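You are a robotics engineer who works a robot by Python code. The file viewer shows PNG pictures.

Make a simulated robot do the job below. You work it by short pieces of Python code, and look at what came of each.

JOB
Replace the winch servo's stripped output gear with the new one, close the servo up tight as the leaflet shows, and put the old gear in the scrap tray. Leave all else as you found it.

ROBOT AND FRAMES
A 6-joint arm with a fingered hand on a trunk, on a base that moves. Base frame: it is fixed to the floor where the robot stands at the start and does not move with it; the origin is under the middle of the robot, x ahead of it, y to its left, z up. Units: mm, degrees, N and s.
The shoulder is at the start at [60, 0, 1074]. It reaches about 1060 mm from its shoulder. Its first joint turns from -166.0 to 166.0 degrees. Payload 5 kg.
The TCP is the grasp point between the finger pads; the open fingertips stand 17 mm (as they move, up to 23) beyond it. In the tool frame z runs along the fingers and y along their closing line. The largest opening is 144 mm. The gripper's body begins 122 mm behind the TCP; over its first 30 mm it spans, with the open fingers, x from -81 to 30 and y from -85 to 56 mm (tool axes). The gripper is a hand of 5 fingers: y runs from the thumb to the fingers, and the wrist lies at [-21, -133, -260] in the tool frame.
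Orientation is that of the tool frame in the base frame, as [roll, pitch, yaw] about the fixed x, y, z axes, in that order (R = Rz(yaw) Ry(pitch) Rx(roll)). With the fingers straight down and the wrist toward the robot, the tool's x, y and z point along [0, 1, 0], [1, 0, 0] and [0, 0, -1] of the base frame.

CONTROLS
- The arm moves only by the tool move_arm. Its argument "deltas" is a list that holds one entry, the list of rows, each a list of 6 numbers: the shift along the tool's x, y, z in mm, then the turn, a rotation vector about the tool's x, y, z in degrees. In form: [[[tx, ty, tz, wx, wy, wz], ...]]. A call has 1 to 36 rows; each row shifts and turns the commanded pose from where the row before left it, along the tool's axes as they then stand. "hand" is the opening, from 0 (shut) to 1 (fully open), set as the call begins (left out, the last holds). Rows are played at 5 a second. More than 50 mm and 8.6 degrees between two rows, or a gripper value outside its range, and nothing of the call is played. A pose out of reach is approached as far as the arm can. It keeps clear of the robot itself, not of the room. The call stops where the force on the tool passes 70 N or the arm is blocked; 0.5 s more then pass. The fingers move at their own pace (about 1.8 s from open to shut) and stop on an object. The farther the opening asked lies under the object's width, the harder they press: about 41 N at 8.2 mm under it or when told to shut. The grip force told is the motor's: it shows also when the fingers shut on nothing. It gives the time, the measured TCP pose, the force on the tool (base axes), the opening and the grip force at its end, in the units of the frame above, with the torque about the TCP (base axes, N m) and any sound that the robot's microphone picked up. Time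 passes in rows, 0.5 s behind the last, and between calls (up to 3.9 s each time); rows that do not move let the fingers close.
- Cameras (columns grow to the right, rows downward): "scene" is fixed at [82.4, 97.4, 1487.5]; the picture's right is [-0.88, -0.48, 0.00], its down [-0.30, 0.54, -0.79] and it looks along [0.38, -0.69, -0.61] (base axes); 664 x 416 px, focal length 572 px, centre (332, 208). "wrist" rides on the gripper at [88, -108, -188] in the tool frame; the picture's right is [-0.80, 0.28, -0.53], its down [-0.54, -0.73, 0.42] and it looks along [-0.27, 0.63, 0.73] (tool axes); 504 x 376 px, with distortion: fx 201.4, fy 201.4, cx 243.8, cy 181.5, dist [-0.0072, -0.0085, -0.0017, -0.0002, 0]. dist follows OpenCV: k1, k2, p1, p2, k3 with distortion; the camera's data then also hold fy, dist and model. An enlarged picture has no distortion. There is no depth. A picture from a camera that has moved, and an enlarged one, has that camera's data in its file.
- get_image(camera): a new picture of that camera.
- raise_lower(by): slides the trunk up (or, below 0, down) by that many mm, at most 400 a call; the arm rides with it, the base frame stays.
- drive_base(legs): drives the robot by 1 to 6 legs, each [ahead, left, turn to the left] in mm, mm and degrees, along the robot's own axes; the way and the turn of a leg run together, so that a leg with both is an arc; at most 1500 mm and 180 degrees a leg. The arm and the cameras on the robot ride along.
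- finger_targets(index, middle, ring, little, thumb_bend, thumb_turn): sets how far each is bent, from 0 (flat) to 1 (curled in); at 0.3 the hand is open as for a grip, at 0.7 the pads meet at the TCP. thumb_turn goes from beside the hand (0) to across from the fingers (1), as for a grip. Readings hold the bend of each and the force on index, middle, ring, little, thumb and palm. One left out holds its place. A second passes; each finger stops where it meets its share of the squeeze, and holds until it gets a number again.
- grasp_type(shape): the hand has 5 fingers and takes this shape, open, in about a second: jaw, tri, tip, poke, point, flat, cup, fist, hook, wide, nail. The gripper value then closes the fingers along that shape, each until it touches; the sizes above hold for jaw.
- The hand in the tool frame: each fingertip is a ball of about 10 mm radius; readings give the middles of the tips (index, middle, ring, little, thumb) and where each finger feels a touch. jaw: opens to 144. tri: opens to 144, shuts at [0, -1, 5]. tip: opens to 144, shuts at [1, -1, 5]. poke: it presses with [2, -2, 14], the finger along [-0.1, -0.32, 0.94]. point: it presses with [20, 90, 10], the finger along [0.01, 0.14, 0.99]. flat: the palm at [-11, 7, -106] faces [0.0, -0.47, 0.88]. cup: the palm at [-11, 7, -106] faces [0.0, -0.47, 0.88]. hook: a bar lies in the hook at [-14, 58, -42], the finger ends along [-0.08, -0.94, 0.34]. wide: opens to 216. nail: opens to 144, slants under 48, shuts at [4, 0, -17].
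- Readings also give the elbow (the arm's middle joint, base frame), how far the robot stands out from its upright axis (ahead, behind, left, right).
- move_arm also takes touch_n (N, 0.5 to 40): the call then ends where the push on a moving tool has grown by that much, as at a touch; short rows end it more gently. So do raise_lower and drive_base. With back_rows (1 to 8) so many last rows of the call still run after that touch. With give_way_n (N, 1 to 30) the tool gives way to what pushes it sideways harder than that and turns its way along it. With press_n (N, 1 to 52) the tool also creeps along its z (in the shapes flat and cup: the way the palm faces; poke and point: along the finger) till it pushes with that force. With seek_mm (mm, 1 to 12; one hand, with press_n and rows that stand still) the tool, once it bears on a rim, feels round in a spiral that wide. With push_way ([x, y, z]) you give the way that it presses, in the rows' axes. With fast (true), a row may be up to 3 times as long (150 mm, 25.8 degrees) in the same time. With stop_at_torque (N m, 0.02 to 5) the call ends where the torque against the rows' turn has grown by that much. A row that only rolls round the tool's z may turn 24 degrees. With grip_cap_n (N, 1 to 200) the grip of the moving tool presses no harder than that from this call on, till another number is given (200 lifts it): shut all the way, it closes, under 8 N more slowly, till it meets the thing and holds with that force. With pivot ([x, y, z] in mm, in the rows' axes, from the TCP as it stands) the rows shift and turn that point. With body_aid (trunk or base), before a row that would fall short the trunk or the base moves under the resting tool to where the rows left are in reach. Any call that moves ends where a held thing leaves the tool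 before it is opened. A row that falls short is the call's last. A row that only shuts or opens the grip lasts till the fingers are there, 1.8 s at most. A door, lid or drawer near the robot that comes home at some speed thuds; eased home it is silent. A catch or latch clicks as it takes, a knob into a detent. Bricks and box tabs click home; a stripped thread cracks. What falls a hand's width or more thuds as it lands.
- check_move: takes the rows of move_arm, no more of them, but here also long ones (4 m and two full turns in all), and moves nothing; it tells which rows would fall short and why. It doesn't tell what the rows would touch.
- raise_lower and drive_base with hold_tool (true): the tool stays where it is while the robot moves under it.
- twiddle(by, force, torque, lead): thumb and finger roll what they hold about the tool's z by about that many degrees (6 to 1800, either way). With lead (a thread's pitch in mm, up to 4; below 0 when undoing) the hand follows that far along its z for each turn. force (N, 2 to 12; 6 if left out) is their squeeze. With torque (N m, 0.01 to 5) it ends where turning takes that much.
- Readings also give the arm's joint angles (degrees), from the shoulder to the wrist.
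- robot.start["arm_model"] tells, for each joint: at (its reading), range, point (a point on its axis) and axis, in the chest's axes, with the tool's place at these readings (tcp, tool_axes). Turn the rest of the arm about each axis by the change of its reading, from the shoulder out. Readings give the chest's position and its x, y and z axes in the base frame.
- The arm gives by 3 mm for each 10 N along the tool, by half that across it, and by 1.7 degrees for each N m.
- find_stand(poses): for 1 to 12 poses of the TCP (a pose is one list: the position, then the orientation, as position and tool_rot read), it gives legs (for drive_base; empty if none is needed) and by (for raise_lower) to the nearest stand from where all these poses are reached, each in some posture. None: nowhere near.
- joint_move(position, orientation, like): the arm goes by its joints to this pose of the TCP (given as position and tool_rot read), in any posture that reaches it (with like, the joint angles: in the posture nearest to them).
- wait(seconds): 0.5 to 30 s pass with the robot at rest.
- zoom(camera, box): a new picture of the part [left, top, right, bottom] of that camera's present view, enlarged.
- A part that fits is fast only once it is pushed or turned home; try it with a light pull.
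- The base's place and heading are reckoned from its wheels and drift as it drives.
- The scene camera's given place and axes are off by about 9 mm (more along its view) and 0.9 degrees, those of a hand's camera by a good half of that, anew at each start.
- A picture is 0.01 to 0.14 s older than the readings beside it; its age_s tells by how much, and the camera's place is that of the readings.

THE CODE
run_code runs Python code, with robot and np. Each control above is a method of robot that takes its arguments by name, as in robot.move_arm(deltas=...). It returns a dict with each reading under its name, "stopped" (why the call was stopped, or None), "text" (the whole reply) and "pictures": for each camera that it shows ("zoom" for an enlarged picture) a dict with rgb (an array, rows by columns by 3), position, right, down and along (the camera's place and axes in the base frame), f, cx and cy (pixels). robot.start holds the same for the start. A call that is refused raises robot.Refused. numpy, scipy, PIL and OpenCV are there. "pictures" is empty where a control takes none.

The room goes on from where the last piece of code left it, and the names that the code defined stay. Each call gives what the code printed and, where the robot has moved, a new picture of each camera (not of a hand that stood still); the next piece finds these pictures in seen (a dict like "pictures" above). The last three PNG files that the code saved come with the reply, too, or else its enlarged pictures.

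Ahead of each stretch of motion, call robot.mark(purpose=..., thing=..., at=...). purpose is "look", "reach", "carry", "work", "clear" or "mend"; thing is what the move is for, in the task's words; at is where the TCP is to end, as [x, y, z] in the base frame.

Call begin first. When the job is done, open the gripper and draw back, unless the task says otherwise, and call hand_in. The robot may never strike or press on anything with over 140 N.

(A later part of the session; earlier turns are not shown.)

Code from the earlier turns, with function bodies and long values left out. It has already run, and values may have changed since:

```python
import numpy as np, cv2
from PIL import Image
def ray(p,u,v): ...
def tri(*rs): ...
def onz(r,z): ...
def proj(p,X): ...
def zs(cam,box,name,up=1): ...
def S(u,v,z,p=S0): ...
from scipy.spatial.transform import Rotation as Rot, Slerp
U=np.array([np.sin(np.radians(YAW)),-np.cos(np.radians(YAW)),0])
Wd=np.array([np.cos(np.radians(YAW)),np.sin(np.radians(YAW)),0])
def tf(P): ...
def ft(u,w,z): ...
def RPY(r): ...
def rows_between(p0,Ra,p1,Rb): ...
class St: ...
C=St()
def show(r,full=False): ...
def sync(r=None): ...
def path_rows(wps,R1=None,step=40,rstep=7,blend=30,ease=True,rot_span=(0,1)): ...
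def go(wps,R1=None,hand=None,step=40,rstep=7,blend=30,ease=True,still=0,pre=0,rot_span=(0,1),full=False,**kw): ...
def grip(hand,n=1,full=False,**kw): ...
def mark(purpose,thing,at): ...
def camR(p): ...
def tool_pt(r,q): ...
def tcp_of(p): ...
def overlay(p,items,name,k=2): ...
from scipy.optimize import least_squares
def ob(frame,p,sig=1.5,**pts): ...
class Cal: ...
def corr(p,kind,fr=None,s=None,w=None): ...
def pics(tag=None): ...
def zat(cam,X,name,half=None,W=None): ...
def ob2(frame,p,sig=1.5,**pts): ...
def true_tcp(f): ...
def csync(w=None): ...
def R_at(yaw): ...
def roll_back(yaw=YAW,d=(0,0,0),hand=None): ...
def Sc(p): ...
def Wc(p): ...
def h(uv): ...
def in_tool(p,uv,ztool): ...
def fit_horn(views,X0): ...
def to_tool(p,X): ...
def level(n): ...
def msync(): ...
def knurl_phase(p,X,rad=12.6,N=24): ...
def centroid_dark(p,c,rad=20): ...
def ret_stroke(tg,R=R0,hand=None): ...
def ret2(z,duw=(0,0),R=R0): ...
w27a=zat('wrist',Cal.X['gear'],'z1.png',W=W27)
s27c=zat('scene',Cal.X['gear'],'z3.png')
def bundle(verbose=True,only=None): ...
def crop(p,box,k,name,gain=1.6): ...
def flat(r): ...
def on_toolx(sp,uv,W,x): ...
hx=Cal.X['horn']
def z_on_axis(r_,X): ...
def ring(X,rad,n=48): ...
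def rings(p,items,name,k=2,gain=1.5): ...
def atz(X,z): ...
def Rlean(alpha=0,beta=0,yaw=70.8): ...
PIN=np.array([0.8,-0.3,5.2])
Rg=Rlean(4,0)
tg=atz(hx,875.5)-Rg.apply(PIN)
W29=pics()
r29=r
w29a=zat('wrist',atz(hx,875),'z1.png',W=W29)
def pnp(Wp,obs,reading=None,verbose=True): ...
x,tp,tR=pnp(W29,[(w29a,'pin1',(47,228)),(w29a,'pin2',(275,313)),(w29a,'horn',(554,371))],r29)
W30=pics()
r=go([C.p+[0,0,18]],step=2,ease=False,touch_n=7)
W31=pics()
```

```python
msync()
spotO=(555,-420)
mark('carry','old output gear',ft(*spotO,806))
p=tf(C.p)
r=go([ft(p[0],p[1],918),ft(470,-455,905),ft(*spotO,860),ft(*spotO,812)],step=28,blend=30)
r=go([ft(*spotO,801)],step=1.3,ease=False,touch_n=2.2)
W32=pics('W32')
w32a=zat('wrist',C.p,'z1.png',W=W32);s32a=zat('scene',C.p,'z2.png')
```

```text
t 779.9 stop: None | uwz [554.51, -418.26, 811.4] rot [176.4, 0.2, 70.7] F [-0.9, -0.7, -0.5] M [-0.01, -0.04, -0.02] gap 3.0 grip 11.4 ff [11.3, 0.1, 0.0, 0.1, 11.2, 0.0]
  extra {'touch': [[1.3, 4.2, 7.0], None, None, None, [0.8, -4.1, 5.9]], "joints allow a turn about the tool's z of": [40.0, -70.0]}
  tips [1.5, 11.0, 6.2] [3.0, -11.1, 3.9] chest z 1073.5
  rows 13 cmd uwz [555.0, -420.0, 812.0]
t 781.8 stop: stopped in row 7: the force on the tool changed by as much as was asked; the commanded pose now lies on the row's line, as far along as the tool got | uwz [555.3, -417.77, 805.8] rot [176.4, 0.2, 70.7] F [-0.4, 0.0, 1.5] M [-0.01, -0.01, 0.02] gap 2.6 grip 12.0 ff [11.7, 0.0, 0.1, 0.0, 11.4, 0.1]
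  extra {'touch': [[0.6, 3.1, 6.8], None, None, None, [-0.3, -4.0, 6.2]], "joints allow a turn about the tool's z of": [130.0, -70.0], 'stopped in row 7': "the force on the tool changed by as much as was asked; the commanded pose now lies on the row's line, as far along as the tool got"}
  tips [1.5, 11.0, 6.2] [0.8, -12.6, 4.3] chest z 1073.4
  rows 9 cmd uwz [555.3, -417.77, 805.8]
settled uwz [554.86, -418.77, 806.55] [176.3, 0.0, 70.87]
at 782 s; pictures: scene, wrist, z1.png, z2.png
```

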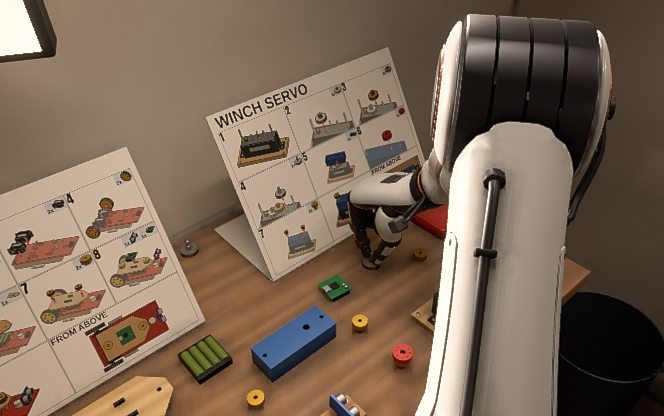

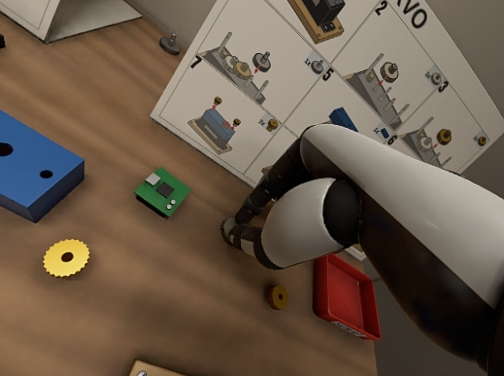

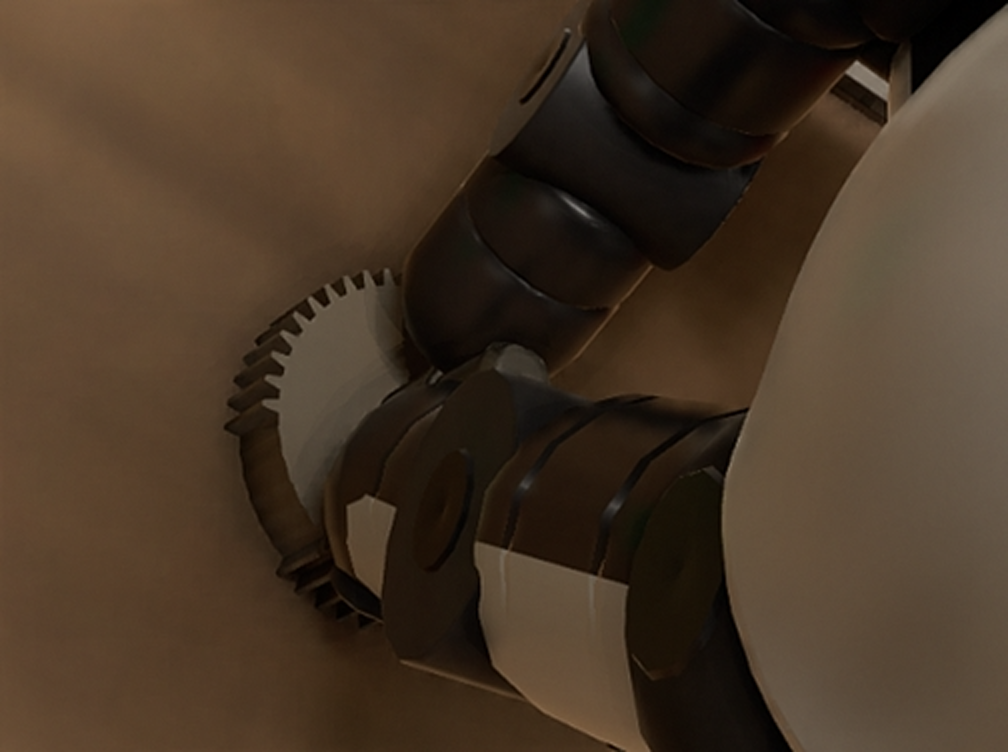

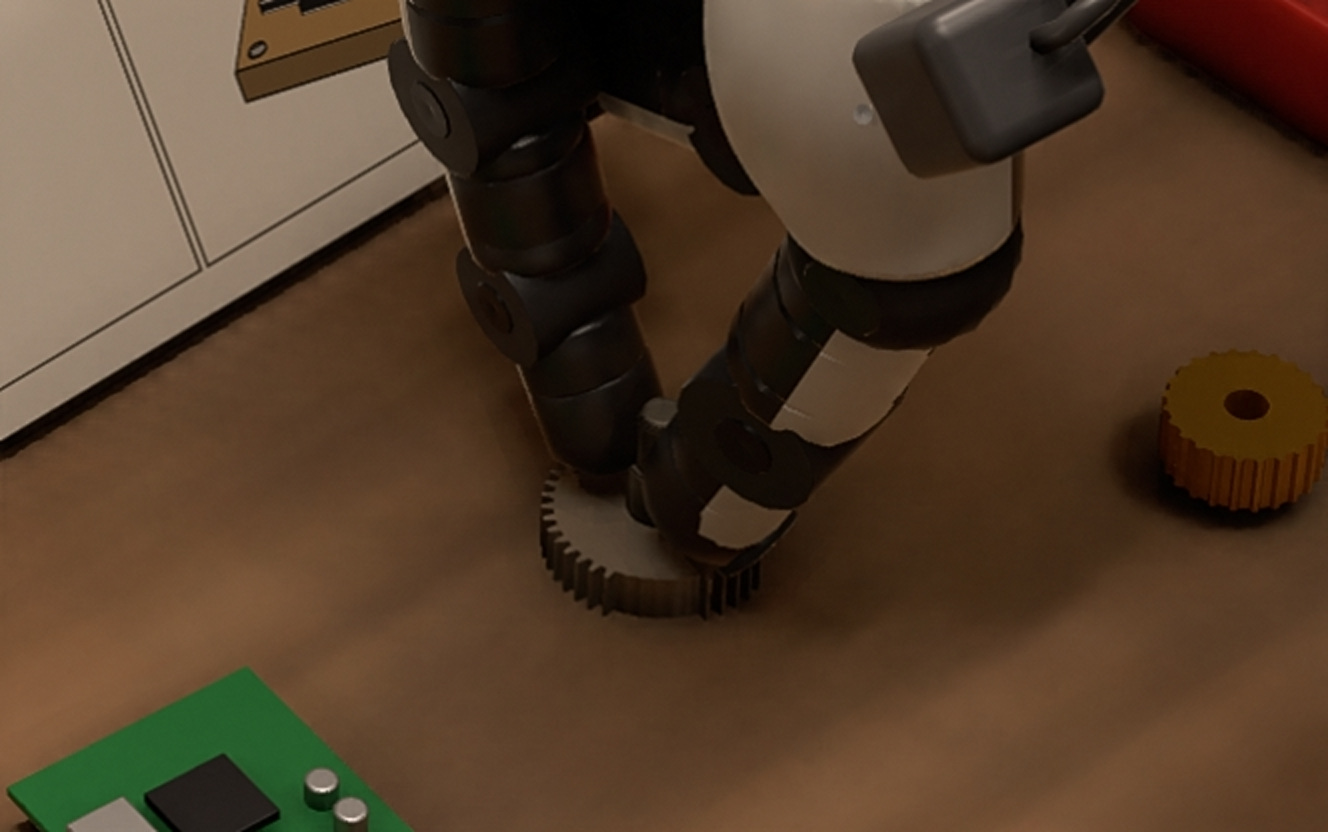

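```python
def seg(a,b,r,n=6): return [(np.array(a,float)+(np.array(b,float)-a)*t,r) for t in np.linspace(0,1,n)]
HAND=[]
HAND+=seg((1,20,6),(1,33,-13),11)+seg((1,33,-13),(2,44,-43),12)+seg((2,44,-43),(8,44,-92),14)
HAND+=seg((0,-21,4),(0,-35,-24),12)+seg((0,-35,-24),(3,-52,-55),15)+seg((3,-50,-65),(6,-55,-125),28)
for x,dz in ((-14,0),(-38,-5),(-62,-12)): HAND+=seg((x,0,-58+dz),(x,25,-55+dz),12,3)+seg((x,25,-55+dz),(x,44,-95+dz),14,4)
for x in np.linspace(-60,8,5):
    HAND+=seg((x,36,-112),(x,-40,-155),22,8)
HAND+=seg((-21,-60,-165),(-21,-133,-260),45,6)
HAND+=[(np.array([88.,-108,-188]),28)]+seg((88,-108,-188),(0,-115,-235),14)
HP=np.array([a for a,b in HAND]);HR=np.array([b for a,b in HAND])
a0=np.array([635,783.]);a1=np.array([783.5,1045.])
def clear(p,R):
    Q=np.array([tf(x) for x in p+R.apply(HP)])
    d=a1-a0;t=np.clip(((Q[:,[0,2]]-a0)@d)/(d@d),0,1);duz=np.linalg.norm(Q[:,[0,2]]-(a0+t[:,None]*d),axis=1)
    c1=np.hypot(duz,np.maximum(0,Q[:,1]+258))-HR;c2=np.hypot(duz,np.maximum(0,-123-Q[:,1]))-HR
    return c1.min(),c2.min(),(861-Q[:,0]-HR).min()
gN=Cal.X['gear'];print(tf(gN))
for yaw in (60,70.8,80,90):
  for al in (7,10):
    for be in (4,8,12,16):
        R=Rlean(al,be,yaw);tgN=atz(gN,799.5)-R.apply(PIN)
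        fin=np.min([clear(tgN+[0,0,dz],R) for dz in (0,12,25)],0)
        best=[]
        for u in np.arange(620,800,15):
            ws=np.arange(-215,-160,2.);cs=[min(clear(ft(u,w,832),R)[:2]) for w in ws];best.append((max(cs),ws[int(np.argmax(cs))]))
        print(yaw,al,be,'final',np.round(fin,1),'way in',round(min(b[0] for b in best),1),[int(b[1]) for b in best][::2])
```

```text
[ 803.2 -190.9  806.1]
60 7 4 final [ 1.6 16.2  6.3] way in 6.7 [-185, -173, -167, -167, -173, -179]
60 7 8 final [11.6  7.6  6.3] way in 7.6 [-189, -179, -175, -177, -181, -187]
60 7 12 final [21.7 -1.1  6.3] way in 7.5 [-191, -187, -183, -183, -189, -197]
60 7 16 final [ 32.1 -12.    6.2] way in 8.4 [-191, -195, -191, -189, -197, -205]
60 10 4 final [ 0.3 15.7  9.1] way in 6.3 [-187, -173, -167, -167, -173, -179]
60 10 8 final [10.3  7.   9.1] way in 7.0 [-187, -179, -175, -175, -179, -187]
60 10 12 final [20.5 -1.5  9.1] way in 7.8 [-189, -187, -183, -183, -187, -195]
60 10 16 final [ 30.2 -12.    9.1] way in 7.5 [-191, -195, -191, -189, -195, -203]
70.8 7 4 final [-4.2 26.   5.7] way in 10.9 [-185, -173, -171, -173, -173, -175]
70.8 7 8 final [ 7.1 16.6  5.6] way in 10.7 [-189, -179, -177, -181, -183, -183]
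70.8 7 12 final [18.   5.7  5.5] way in 10.4 [-195, -187, -185, -189, -191, -193]
70.8 7 16 final [29.3 -4.7  5.4] way in 9.1 [-197, -193, -193, -195, -201, -203]
70.8 10 4 final [-4.6 25.8  8.5] way in 10.7 [-187, -175, -169, -173, -173, -175]
70.8 10 8 final [ 6.3 16.6  8.4] way in 10.9 [-191, -181, -177, -181, -183, -183]
70.8 10 12 final [17.6  5.8  8.3] way in 10.8 [-195, -187, -183, -187, -191, -193]
70.8 10 16 final [28.6 -5.   8.2] way in 9.5 [-197, -195, -191, -195, -199, -203]
80 7 4 final [-9.2 33.7  4.3] way in 10.6 [-185, -175, -175, -177, -175, -173]
80 7 8 final [ 1.7 23.   4.7] way in 10.4 [-189, -181, -181, -185, -185, -183]
80 7 12 final [13.4 11.9  5. ] way in 9.6 [-195, -187, -189, -191, -193, -193]
80 7 16 final [25.4  1.2  5.2] way in 8.4 [-201, -195, -195, -197, -203, -203]
80 10 4 final [-9.9 33.   9.2] way in 10.9 [-185, -177, -175, -179, -175, -173]
80 10 8 final [ 1.8 22.5  9. ] way in 10.2 [-191, -183, -181, -185, -185, -183]
80 10 12 final [13.5 12.   8.8] way in 9.2 [-197, -189, -187, -191, -193, -193]
80 10 16 final [25.4  1.3  8.6] way in 8.1 [-201, -195, -195, -199, -203, -203]
90 7 4 final [-6.1 38.8 -4.4] way in 9.7 [-185, -181, -181, -183, -177, -169]
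90 7 8 final [ 0.8 28.4 -4.1] way in 9.2 [-191, -185, -187, -191, -185, -181]
90 7 12 final [11.  18.4 -3.9] way in 8.6 [-195, -191, -193, -197, -195, -191]
90 7 16 final [22.4  7.9 -3.7] way in 7.4 [-201, -197, -201, -203, -205, -201]
90 10 4 final [-10.9  37.2   2.1] way in 9.8 [-187, -181, -181, -183, -179, -171]
90 10 8 final [-1.7 27.5  2.5] way in 9.3 [-193, -185, -187, -189, -187, -181]
90 10 12 final [ 9.7 17.1  2.8] way in 7.7 [-197, -191, -193, -195, -197, -191]
90 10 16 final [21.6  7.3  3. ] way in 6.5 [-203, -197, -199, -203, -205, -201]
at 782 s; pictures: none, as the robot has not moved
```

```python
Rn=Rlean(8,10,72);tgN=atz(gN,799.8)-Rn.apply(PIN);print(tf(tgN))
msync()
print(robot.check_move(deltas=[[[float(x) for x in rows_between(C.p,C.R,ft(640,-184,835),Rn)],[float(x) for x in rows_between(ft(640,-184,835),Rn,tgN,Rn)]]])['text'])
mark('clear','old output gear',C.p+[0,0,30])
r=grip(20/144,n=2)
mark('reach','new output gear',tgN)
p=tf(C.p)
r=go([ft(p[0],p[1],865),ft(570,-184,865),ft(645,-184,838)],Rn,step=32,blend=45,rot_span=(0.15,0.8),still=1)
W33=pics('W33');r33=r
w33a=zat('wrist',gN,'z1.png',W=W33)
s33a=zs('scene',[130,120,400,330],'z2.png');Image.fromarray(cv2.resize(s33a['rgb'],None,fx=2,fy=2,interpolation=cv2.INTER_CUBIC)).save('z2.png')
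```

```text
[ 802.8 -190.7  805.1]
every row is in reach
fingertips at the last pose, as now bent (base frame): [[704.0, -449.0, 802.0], [680.0, -439.0, 889.0], [669.0, -458.0, 902.0], [661.0, -471.0, 912.0], [682.0, -442.0, 801.0]]
t 783.5 stop: None | uwz [555.2, -417.81, 805.7] rot [176.4, 0.2, 70.7] F [0.2, -0.4, 0.9] M [-0.02, -0.03, 0.0] gap 20.1 grip 0.0 ff [0.1, 0.0, 0.0, 0.0, 0.0, 0.0]
  extra {'mean force': [0.02, -0.05, 0.1], "joints allow a turn about the tool's z of": [130.0, -70.0]}
  tips [1.5, 20.4, 5.9] [0.0, -21.6, 4.0] chest z 1073.5
t 787.6 stop: None | uwz [642.99, -184.18, 837.8] rot [172.1, 9.7, 70.5] F [-0.3, -0.1, -0.6] M [-0.02, -0.02, 0.01] gap 20.0 grip 0.1 ff [0.0, 0.0, 0.1, 0.1, 0.1, 0.0]
  extra {"joints allow a turn about the tool's z of": [0.0, 0.0]}
  tips [1.5, 20.4, 5.9] [0.0, -21.6, 4.0] chest z 1074.3
  rows 15 cmd uwz [645.0, -184.0, 838.0]
settled uwz [644.21, -184.05, 839.27] [172.25, 9.58, 70.8]
at 788 s; pictures: scene, wrist, z1.png, z2.png
```

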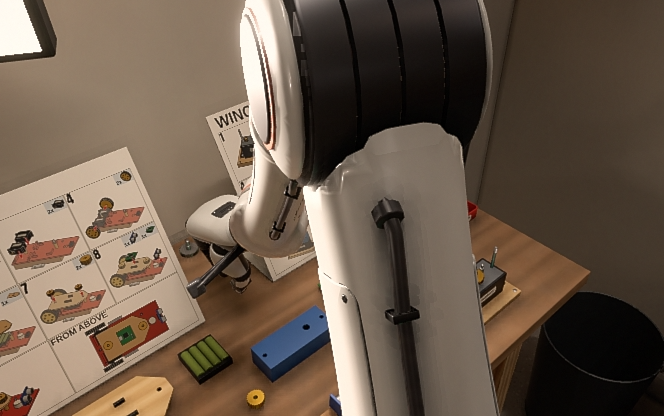

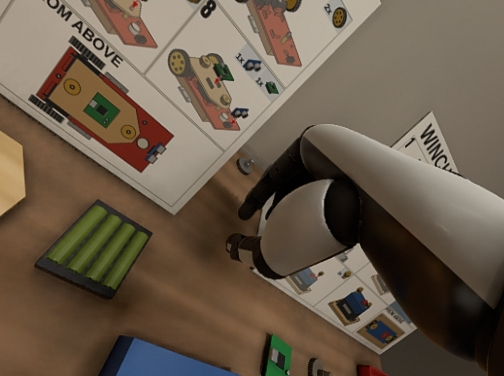

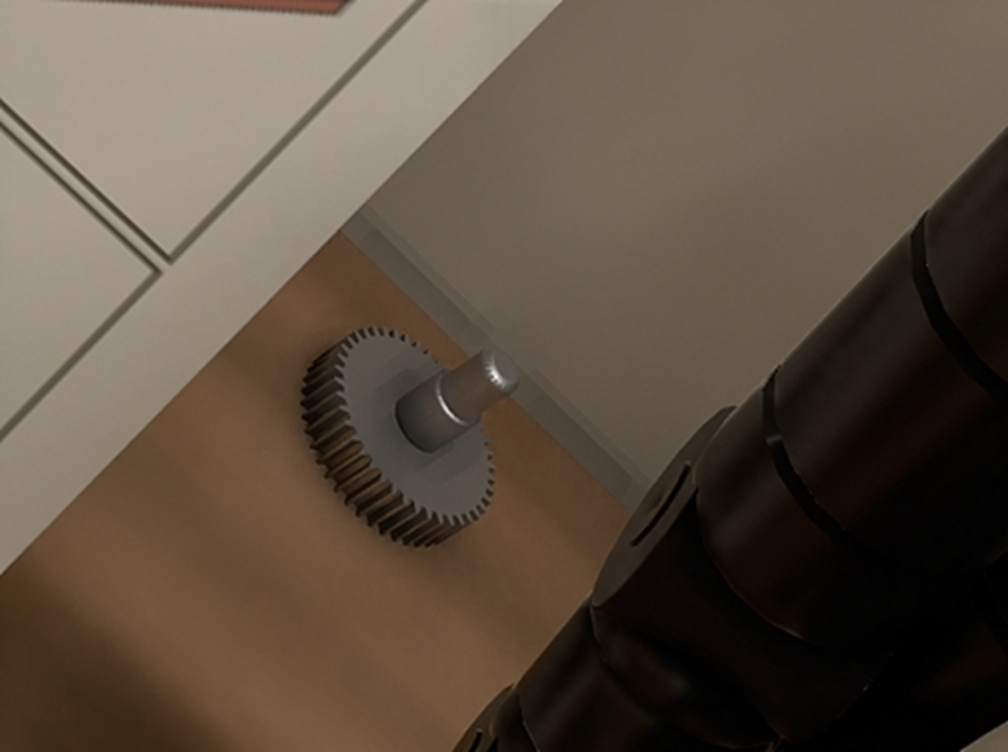

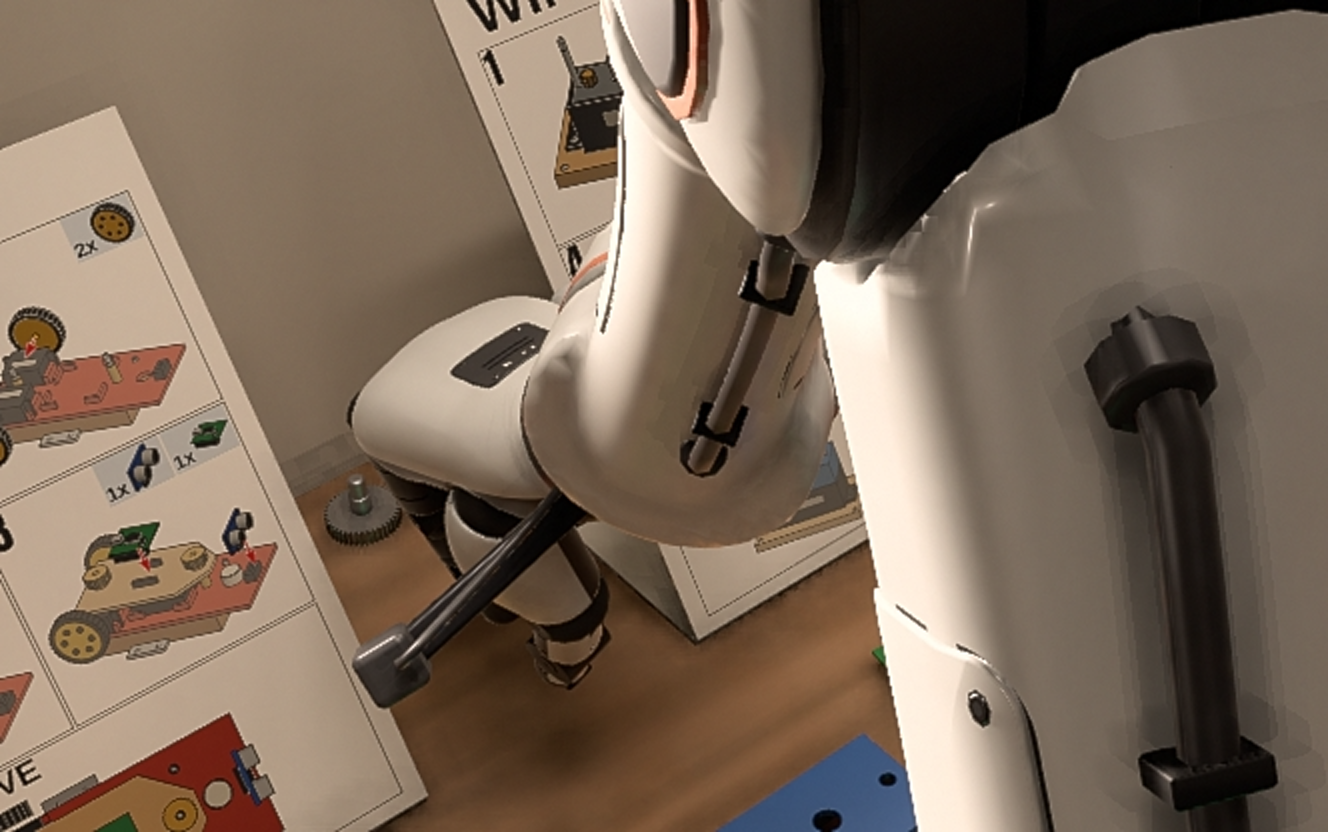

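```python
print(r33['joint angles'],r33['elbow'])
w33b=zat('wrist',Cal.X['l2in'],'z1.png',W=W33)
w32b=None
ob2('W33',w33a,sig=1.2,gear=(501,371))
am=robot.start['arm_model']
def fk(q):
    R=Rot.identity();t=np.zeros(3);pts=[]
    for i in range(7):
        a=np.array(am['axis'][i]);p=np.array(am['point'][i]);pts.append(R.apply(p)+t)
        if np.linalg.norm(a)<.5: continue
        Ri=Rot.from_rotvec(a/np.linalg.norm(a)*(q[i]-am['at'][i]),degrees=True)
        t=R.apply(p-Ri.apply(p))+t;R=R*Ri
    return R.apply(am['tcp'])+t,R*Rot.from_matrix(np.array(am['tool_axes']).T),pts
def ik(p,R,q0,chest):
    idx=[0,1,3,4,5,6]
    def res(x):
        q=np.array(q0,float);q[idx]=x;pp,RR,_=fk(q);return np.r_[pp+chest-p,(RR*R.inv()).as_rotvec(degrees=True)*5]
    q=np.array(q0,float);q[idx]=least_squares(res,q[idx]).x;return q
q=r33['joint angles'];ch=np.array(r33['chest position']);print(fk(q)[0]+ch,r33['position'])
for P_ in [ft(700,-184,835),ft(750,-186,832),ft(795,-189,828),tgN]:
    q=ik(P_,Rn,q,ch);print(q,[tf(x+ch) for x in np.array(fk(q)[2])[[3,5]]])
```

```text
[43.2, 23.6, 0.0, 119.0, 122.6, 14.4, -154.2] [189.7, -123.2, 1381.4]
[ 547.2 -387.9  841.2] [545.3, -387.3, 837.8]
[  40.6   30.2    0.   109.3  117.1   10.7 -144.8] [array([ 255.8,  -55.4, 1360.7]), array([ 532.3, -163.1, 1074.5])]
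[  38.9   36.2    0.    99.4   95.5    8.  -120.4] [array([ 285.1,  -59.3, 1336.9]), array([ 582.3, -165.1, 1071.5])]
[ 37.8  42.1   0.   89.4  62.    7.8 -85.7] [array([ 311.4,  -62.9, 1310.5]), array([ 627.3, -168.1, 1067.5])]
[ 37.7  45.5   0.   87.3  72.2   7.2 -95.6] [array([ 324. ,  -66.7, 1294.7]), array([ 635.1, -169.8, 1044.6])]
at 788 s; pictures: z1.png
```

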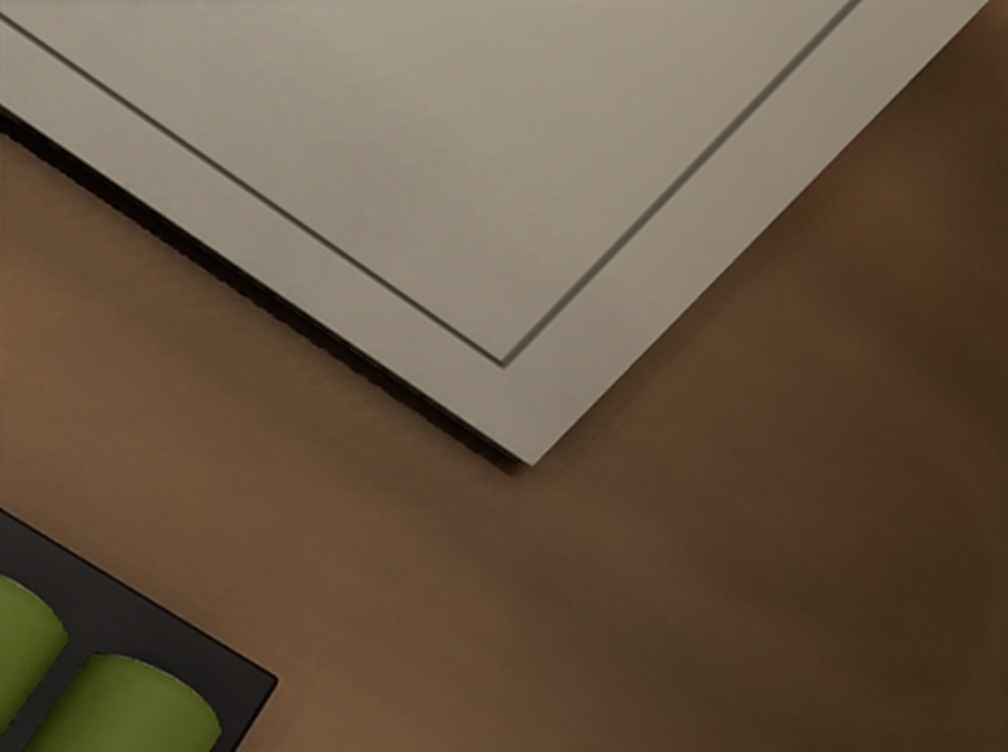

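```python
ob2('W33',w33b,sig=1,l2in=(504,363),l2=(533,465))
ob2('W33',w33a,sig=.8,l2a=(171,262),l2b=(160,272));ob2('W27',w27a,sig=.8,l2a=(186,24),l2b=(177,35));ob2('S',s27c,sig=.8,l2a=(535,787),l2b=(543,796))
bundle(only=['gear','l2','l2in','l2a','l2b','l1','l1top']);print(Cal.fr['W33'])
gN=Cal.X['gear'];tgN=atz(gN,799.8)-Rn.apply(PIN)
tp33,_=true_tcp('W33');print('true',tf(tp33),'cmd',tf(C.p))
C.p=tp33.copy()
pN=tf(tgN)
r=go([ft(720,-184.5,832),ft(770,-188,826),ft(pN[0]-3,pN[1],825)],step=5.2,ease=False,blend=20,touch_n=3.5)
W34=pics('W34');r34=r
w34a=zat('wrist',gN,'z1.png',W=W34);s34a=zat('scene',gN+[0,0,10],'z2.png')
```

```text
cost 39.061892645473314 s [-0.07, -1.91, -10.97, -0.41, -0.51, 0.15] w [-0.18, -1.27, -0.58, 0.05, -0.16, -0.09]
[('W1', 'tool', [5.7, -0.3]), ('S', 'tool', [-3.0, 0.9]), ('S', 'tool', [0.7, -4.8]), ('W2', 'tool', [-1.6, 3.1])]
gear [ 804.  -190.7  806.6] [1.4 1.4 1.4]
l2 [ 636.7 -123.   784.9] [1.1 1.1 1.5]
l2in [ 639.6 -113.8  792. ] [1.2 1.2 1.6]
l2a [ 683.4 -113.8  867.6] [1.4 1.3 1.3]
l2b [ 682.3 -113.7  866.6] [1.4 1.3 1.3]
l1 [ 634.8 -258.2  784.9] [1.4 1.3 1.5]
l1top [ 783.4 -258.  1045.8] [2.5 2.4 1.4]
[-0.3 -0.3 -0.6 -0.  -0.1  0. ]
true [ 644.  -184.5  838.7] cmd [ 645. -184.  838.]
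t 794.4 stop: None | uwz [801.28, -189.61, 825.7] rot [172.1, 10.0, 70.7] F [0.3, 0.0, -0.1] M [0.01, 0.05, -0.02] gap 20.0 grip 0.0 ff [0.1, 0.0, 0.1, 0.0, 0.0, 0.0]
  extra {"joints allow a turn about the tool's z of": [0.0, -80.0]}
  tips [1.5, 20.4, 5.9] [0.0, -21.6, 4.0] chest z 1074.3
  rows 31 cmd uwz [800.58, -190.56, 825.0]
settled uwz [802.63, -191.68, 826.25] [172.04, 9.88, 70.78]
at 794 s; pictures: scene, wrist, z1.png, z2.png
```

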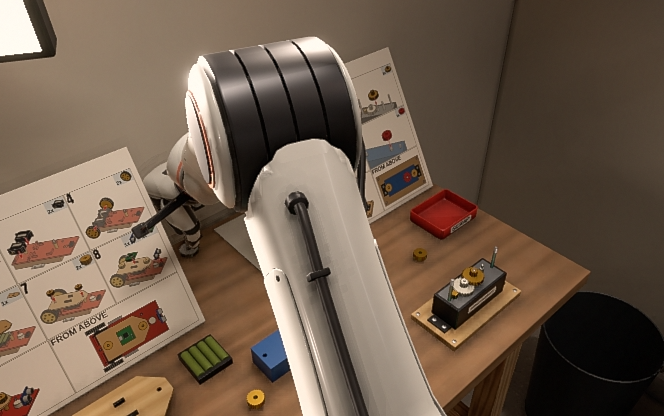

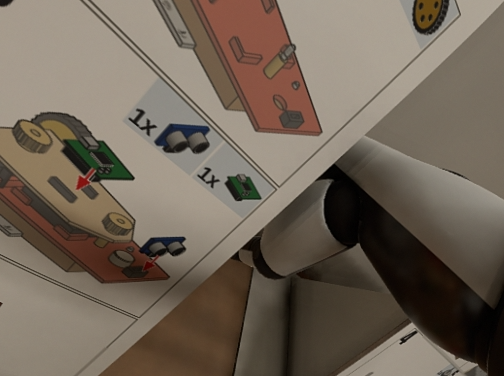

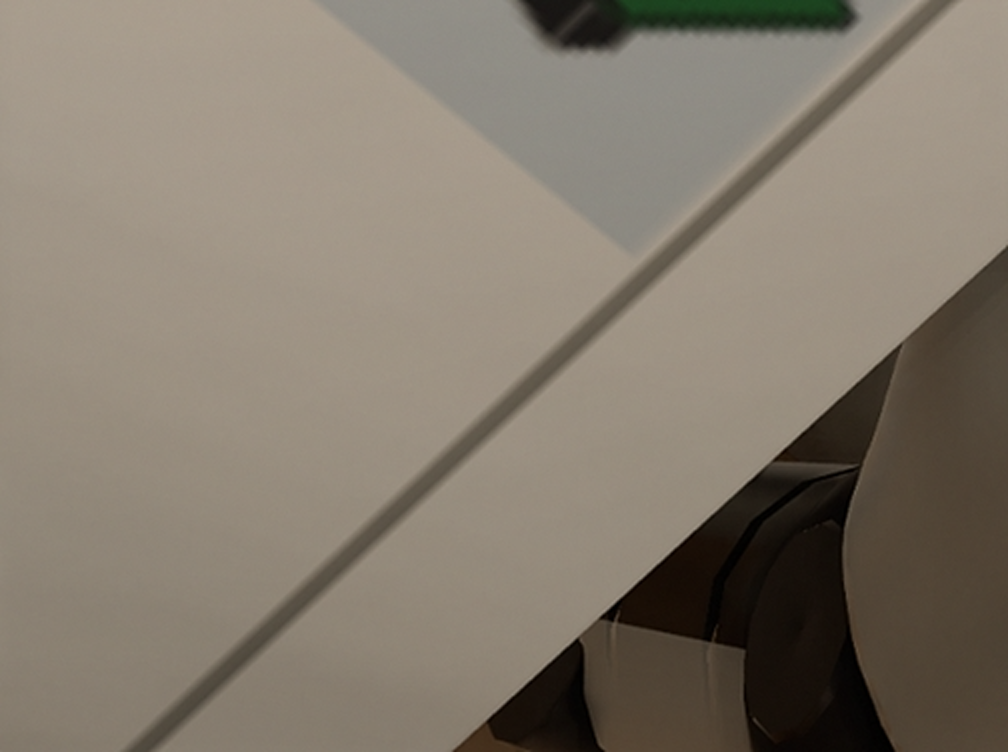

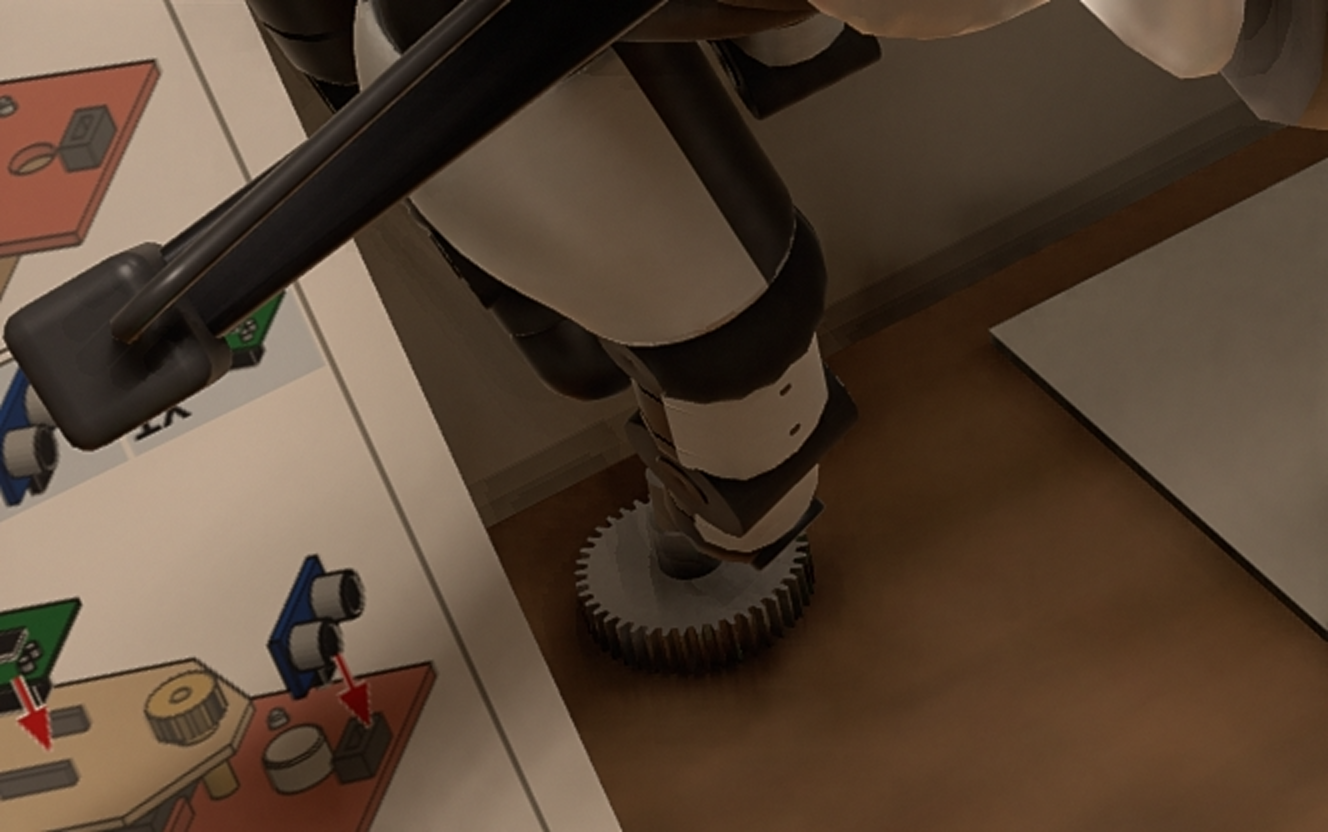

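```python
w34b=zat('wrist',Cal.X['l2a'],'z1.png',W=W34)
tp,tR=tcp_of(W34);tp=(tp+np.array(r34['position'])+ft(0.8,0,-0.3))/2
overlay(Sc(s34a),[(tp+tR.apply(r34['fingertips'][0]),9.5),(tp+tR.apply(r34['fingertips'][4]),10.5),(gN,0)],'z2.png')
```

```text
at 794 s; pictures: z1.png, z2.png
```

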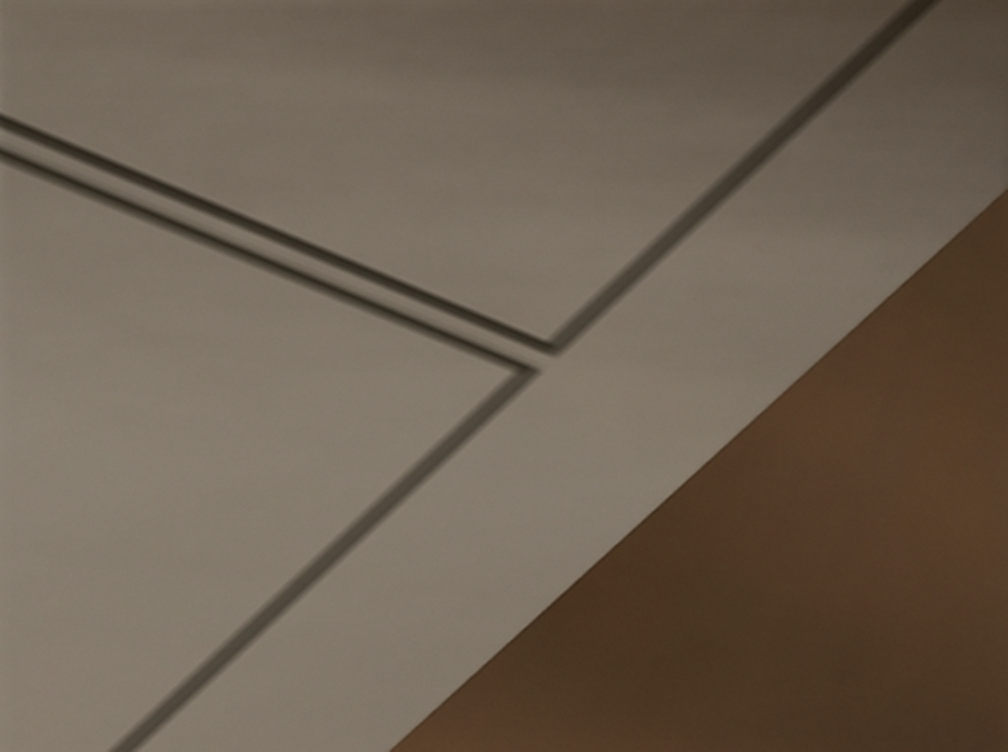

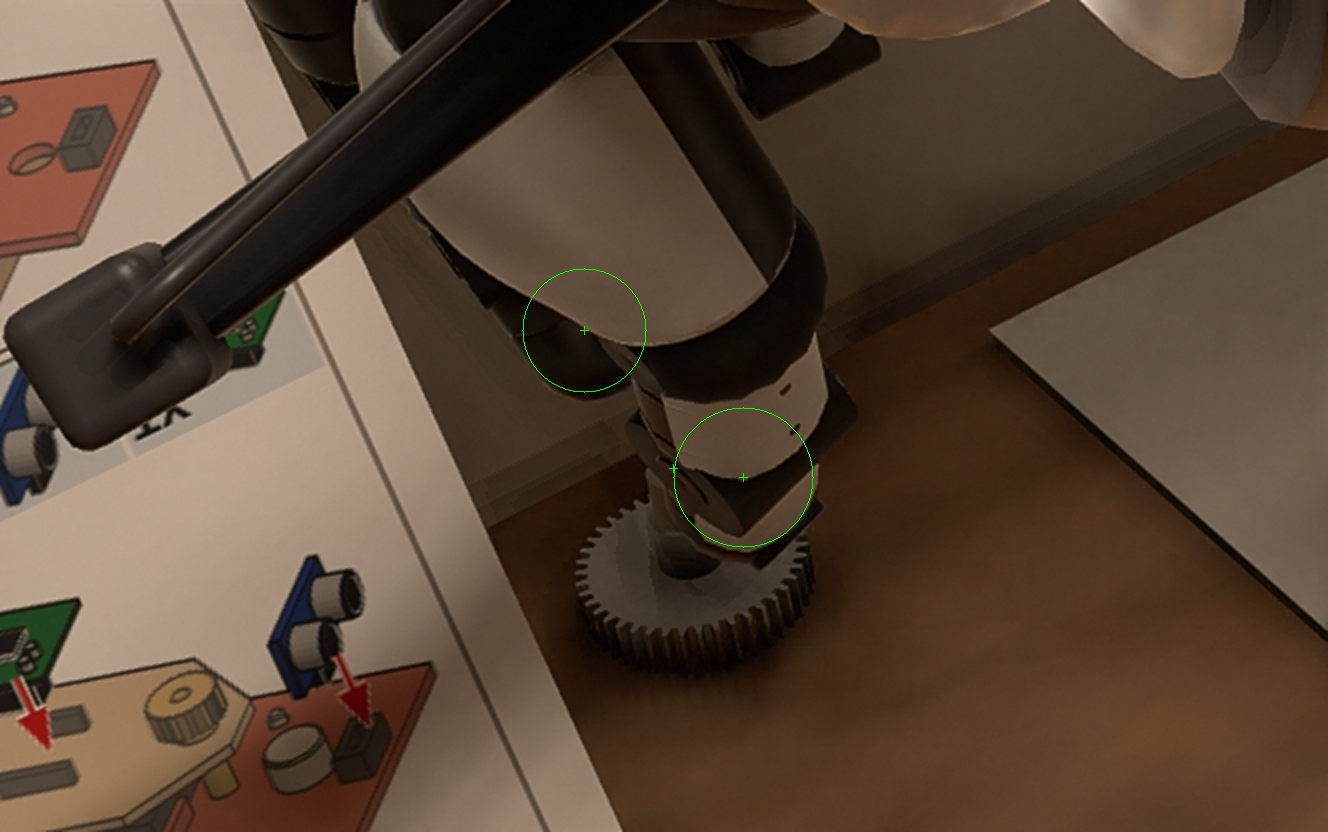

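```python
x,tp,tR=pnp(W34,[(w34b,'l2a',(555,349)),(w34b,'l2b',(531,371))],r34)
C.p=tp.copy()
tgN=atz(gN,800.5)-Rn.apply(PIN+[0,-0.5,0]);print('target',tf(tgN))
r=go([tgN+[0,0,10],tgN],step=2.2,ease=False,blend=3,touch_n=2.5,hand=17/144)
W35=pics('W35');r35=r
w35b=zat('wrist',Cal.X['l2a'],'z1.png',W=W35);s35a=zat('scene',gN+[0,0,10],'z2.png')
```

```text
pnp d [-0.54, 1.55, -0.39, -0.0, -0.0, 0.03] cost 11.7 tcp [801.6, -190.41, 825.86]
target [ 804.1 -190.5  805.8]
t 796.8 stop: None | uwz [805.06, -190.72, 806.6] rot [172.1, 10.0, 70.7] F [-1.0, 0.6, -0.2] M [0.01, 0.0, 0.03] gap 16.7 grip 0.1 ff [0.1, 0.0, 0.0, 0.0, 0.0, 0.0]
  extra {"joints allow a turn about the tool's z of": [0.0, -70.0]}
  tips [0.9, 17.9, 6.1] [0.1, -20.1, 4.7] chest z 1072.4
  rows 10 cmd uwz [804.08, -190.55, 805.82]
settled uwz [804.45, -190.51, 805.14] [172.04, 9.83, 70.69]
at 797 s; pictures: scene, wrist, z1.png, z2.png
```

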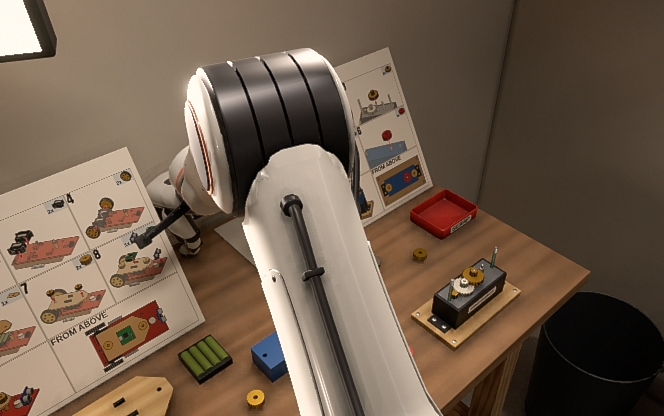

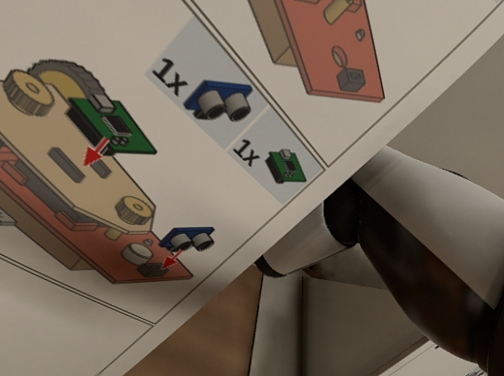

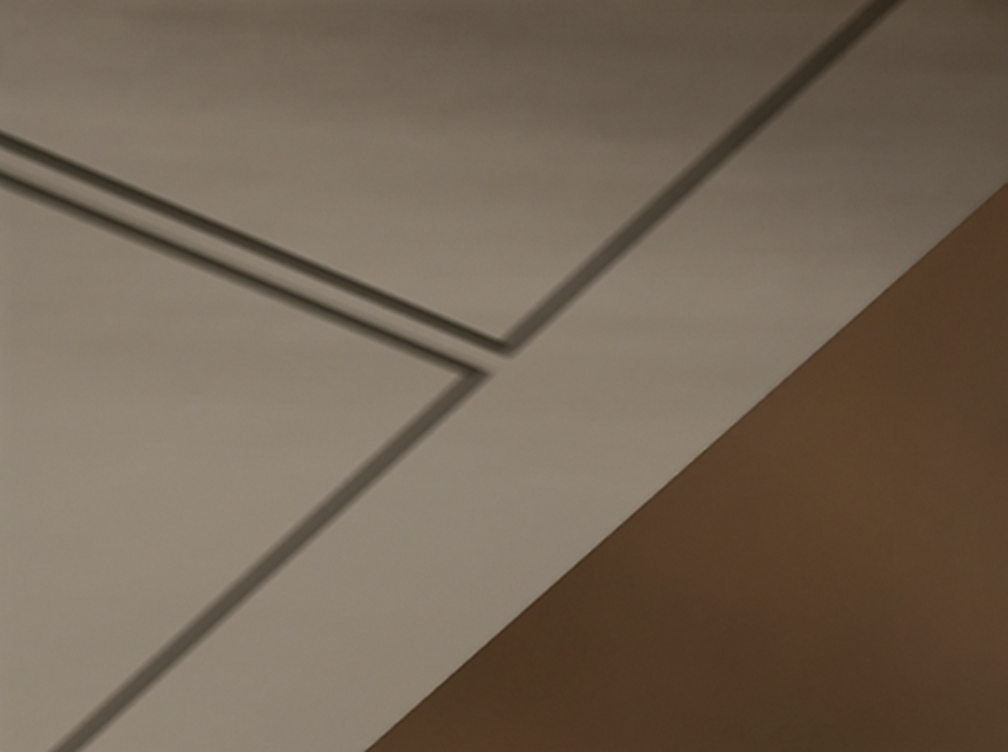

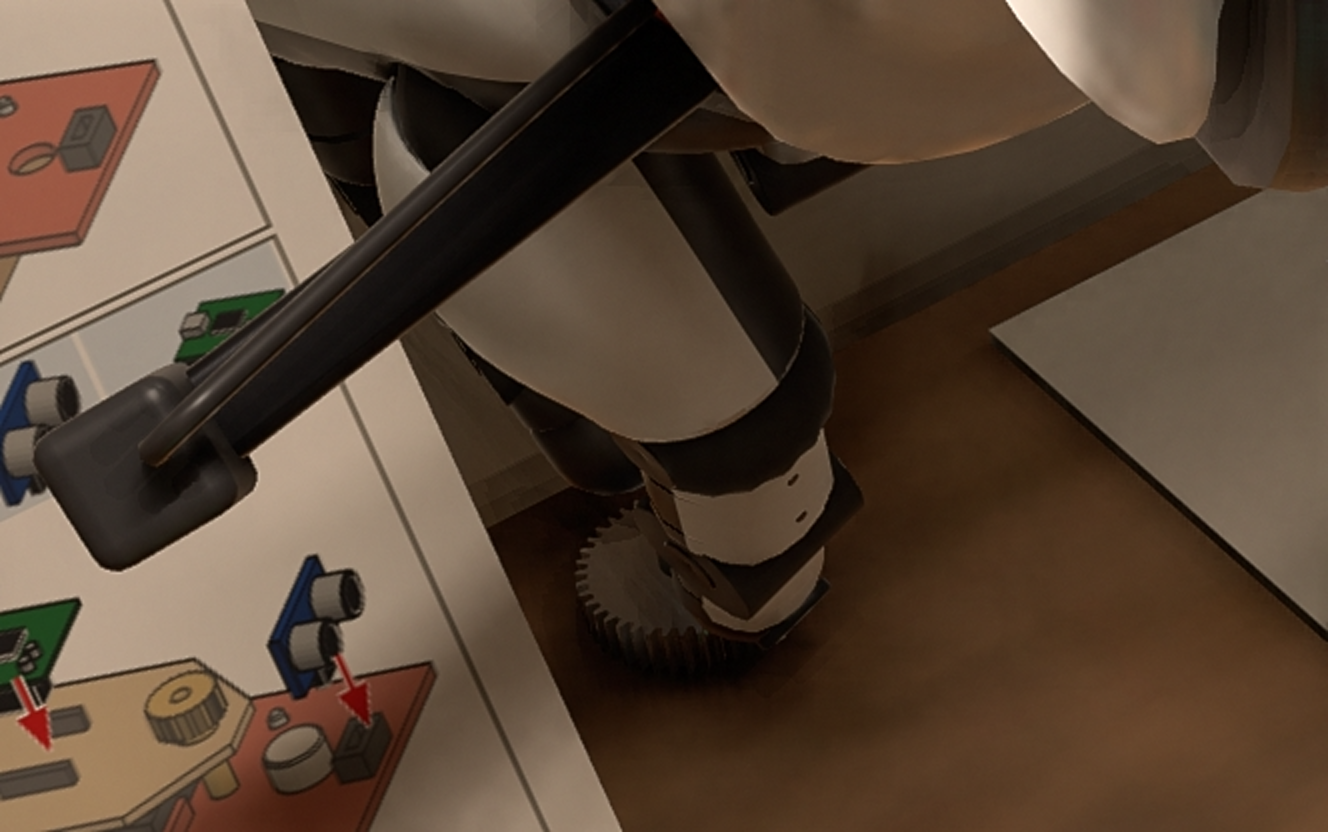

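```python
mark('carry','new output gear',atz(hx,882))
r=grip(0,n=4,grip_cap_n=12)
r36=r;W36=pics()
s36a=zat('scene',gN+[0,0,10],'z2.png')
```

```text
t 798.7 stop: None | uwz [803.05, -191.64, 807.1] rot [172.1, 10.1, 70.6] F [-0.9, 0.2, 2.0] M [-0.01, 0.03, 0.03] gap 1.1 grip 12.3 ff [12.6, 0.0, 0.0, 0.1, 12.0, 0.0]
  extra {'mean force': [0.04, -0.02, 1.64], 'touch': [[0.7, 3.0, 7.3], None, None, None, [1.8, -12.9, 12.8]], "joints allow a turn about the tool's z of": [0.0, -70.0]}
  tips [2.0, 9.7, 6.3] [-0.2, -14.6, 4.9] chest z 1072.4
settled uwz [805.14, -190.99, 807.11] [171.99, 9.95, 70.66]
at 799 s; pictures: scene, wrist, z2.png
```

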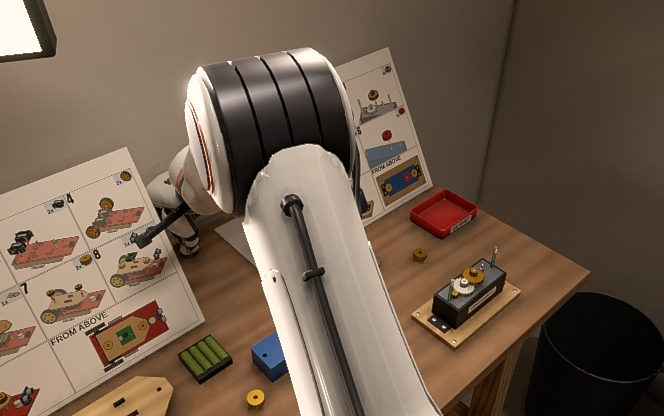

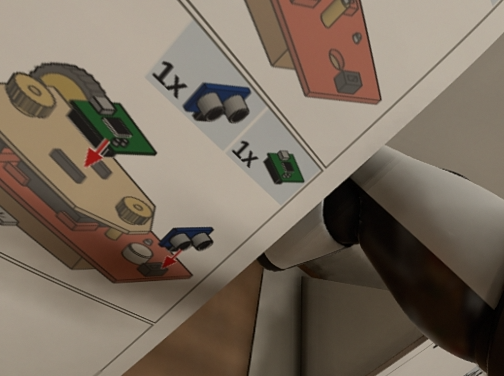

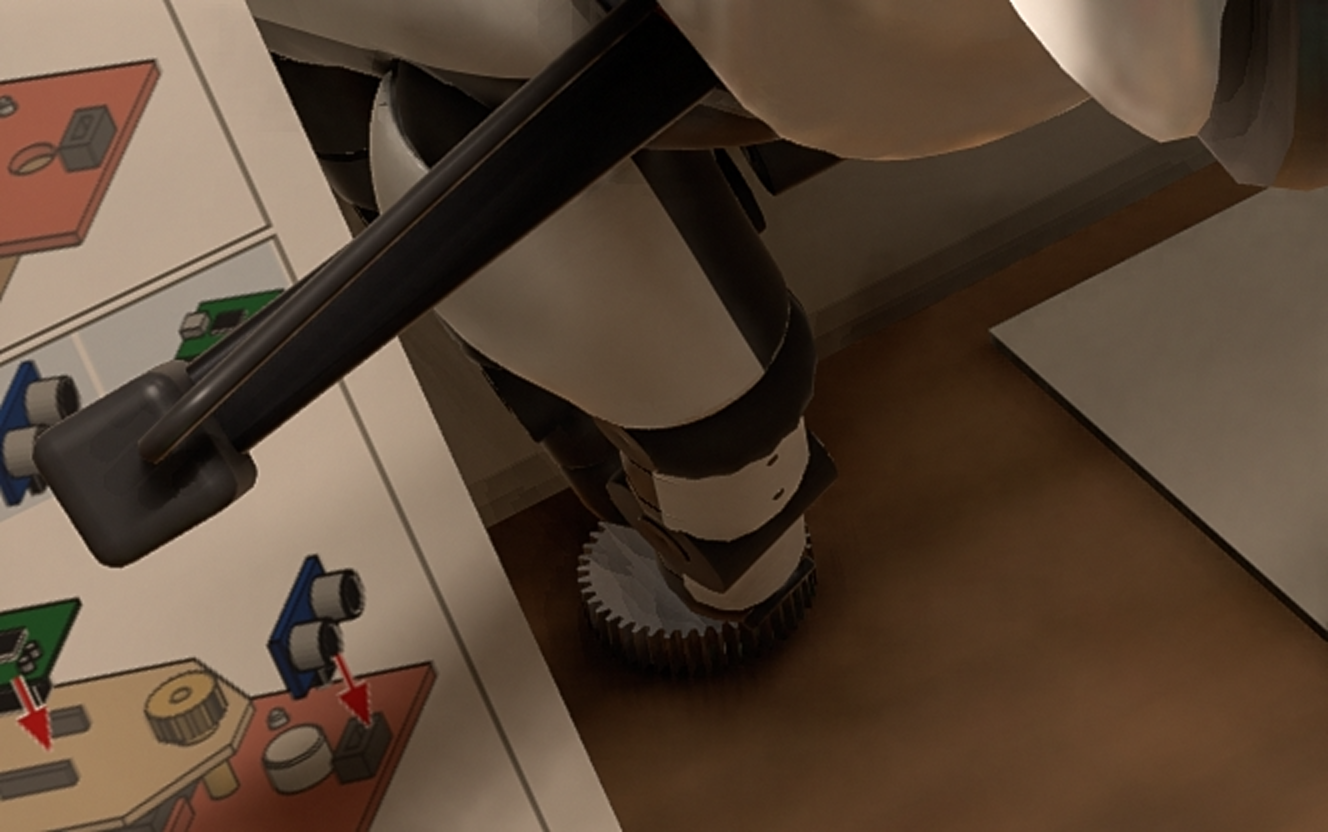

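```python
p=tf(C.p)
r=go([ft(p[0]-1,p[1],825),ft(770,-188,828),ft(720,-184.5,832),ft(660,-184,838)],step=5.2,ease=False,blend=10,touch_n=4.5)
W37=pics();r37=r
w37a=zat('wrist',C.p-[0,0,8],'z1.png',W=W37);s37a=zat('scene',C.p-[0,0,8],'z2.png')
```

```text
t 805.6 stop: None | uwz [659.56, -184.28, 837.9] rot [171.8, 10.1, 70.6] F [-1.1, -0.3, -0.7] M [-0.03, 0.02, 0.04] gap 2.3 grip 11.8 ff [11.7, 0.1, 0.0, 0.0, 11.5, 0.1]
  extra {'touch': [[1.1, 3.0, 6.6], None, None, None, [1.4, -6.8, 6.7]], "joints allow a turn about the tool's z of": [0.0, 0.0]}
  tips [1.9, 9.3, 5.8] [0.2, -13.1, 4.0] chest z 1073.3
  rows 31 cmd uwz [660.0, -184.0, 838.0]
settled uwz [660.06, -183.89, 837.96] [171.9, 9.87, 70.69]
at 806 s; pictures: scene, wrist, z1.png, z2.png
```

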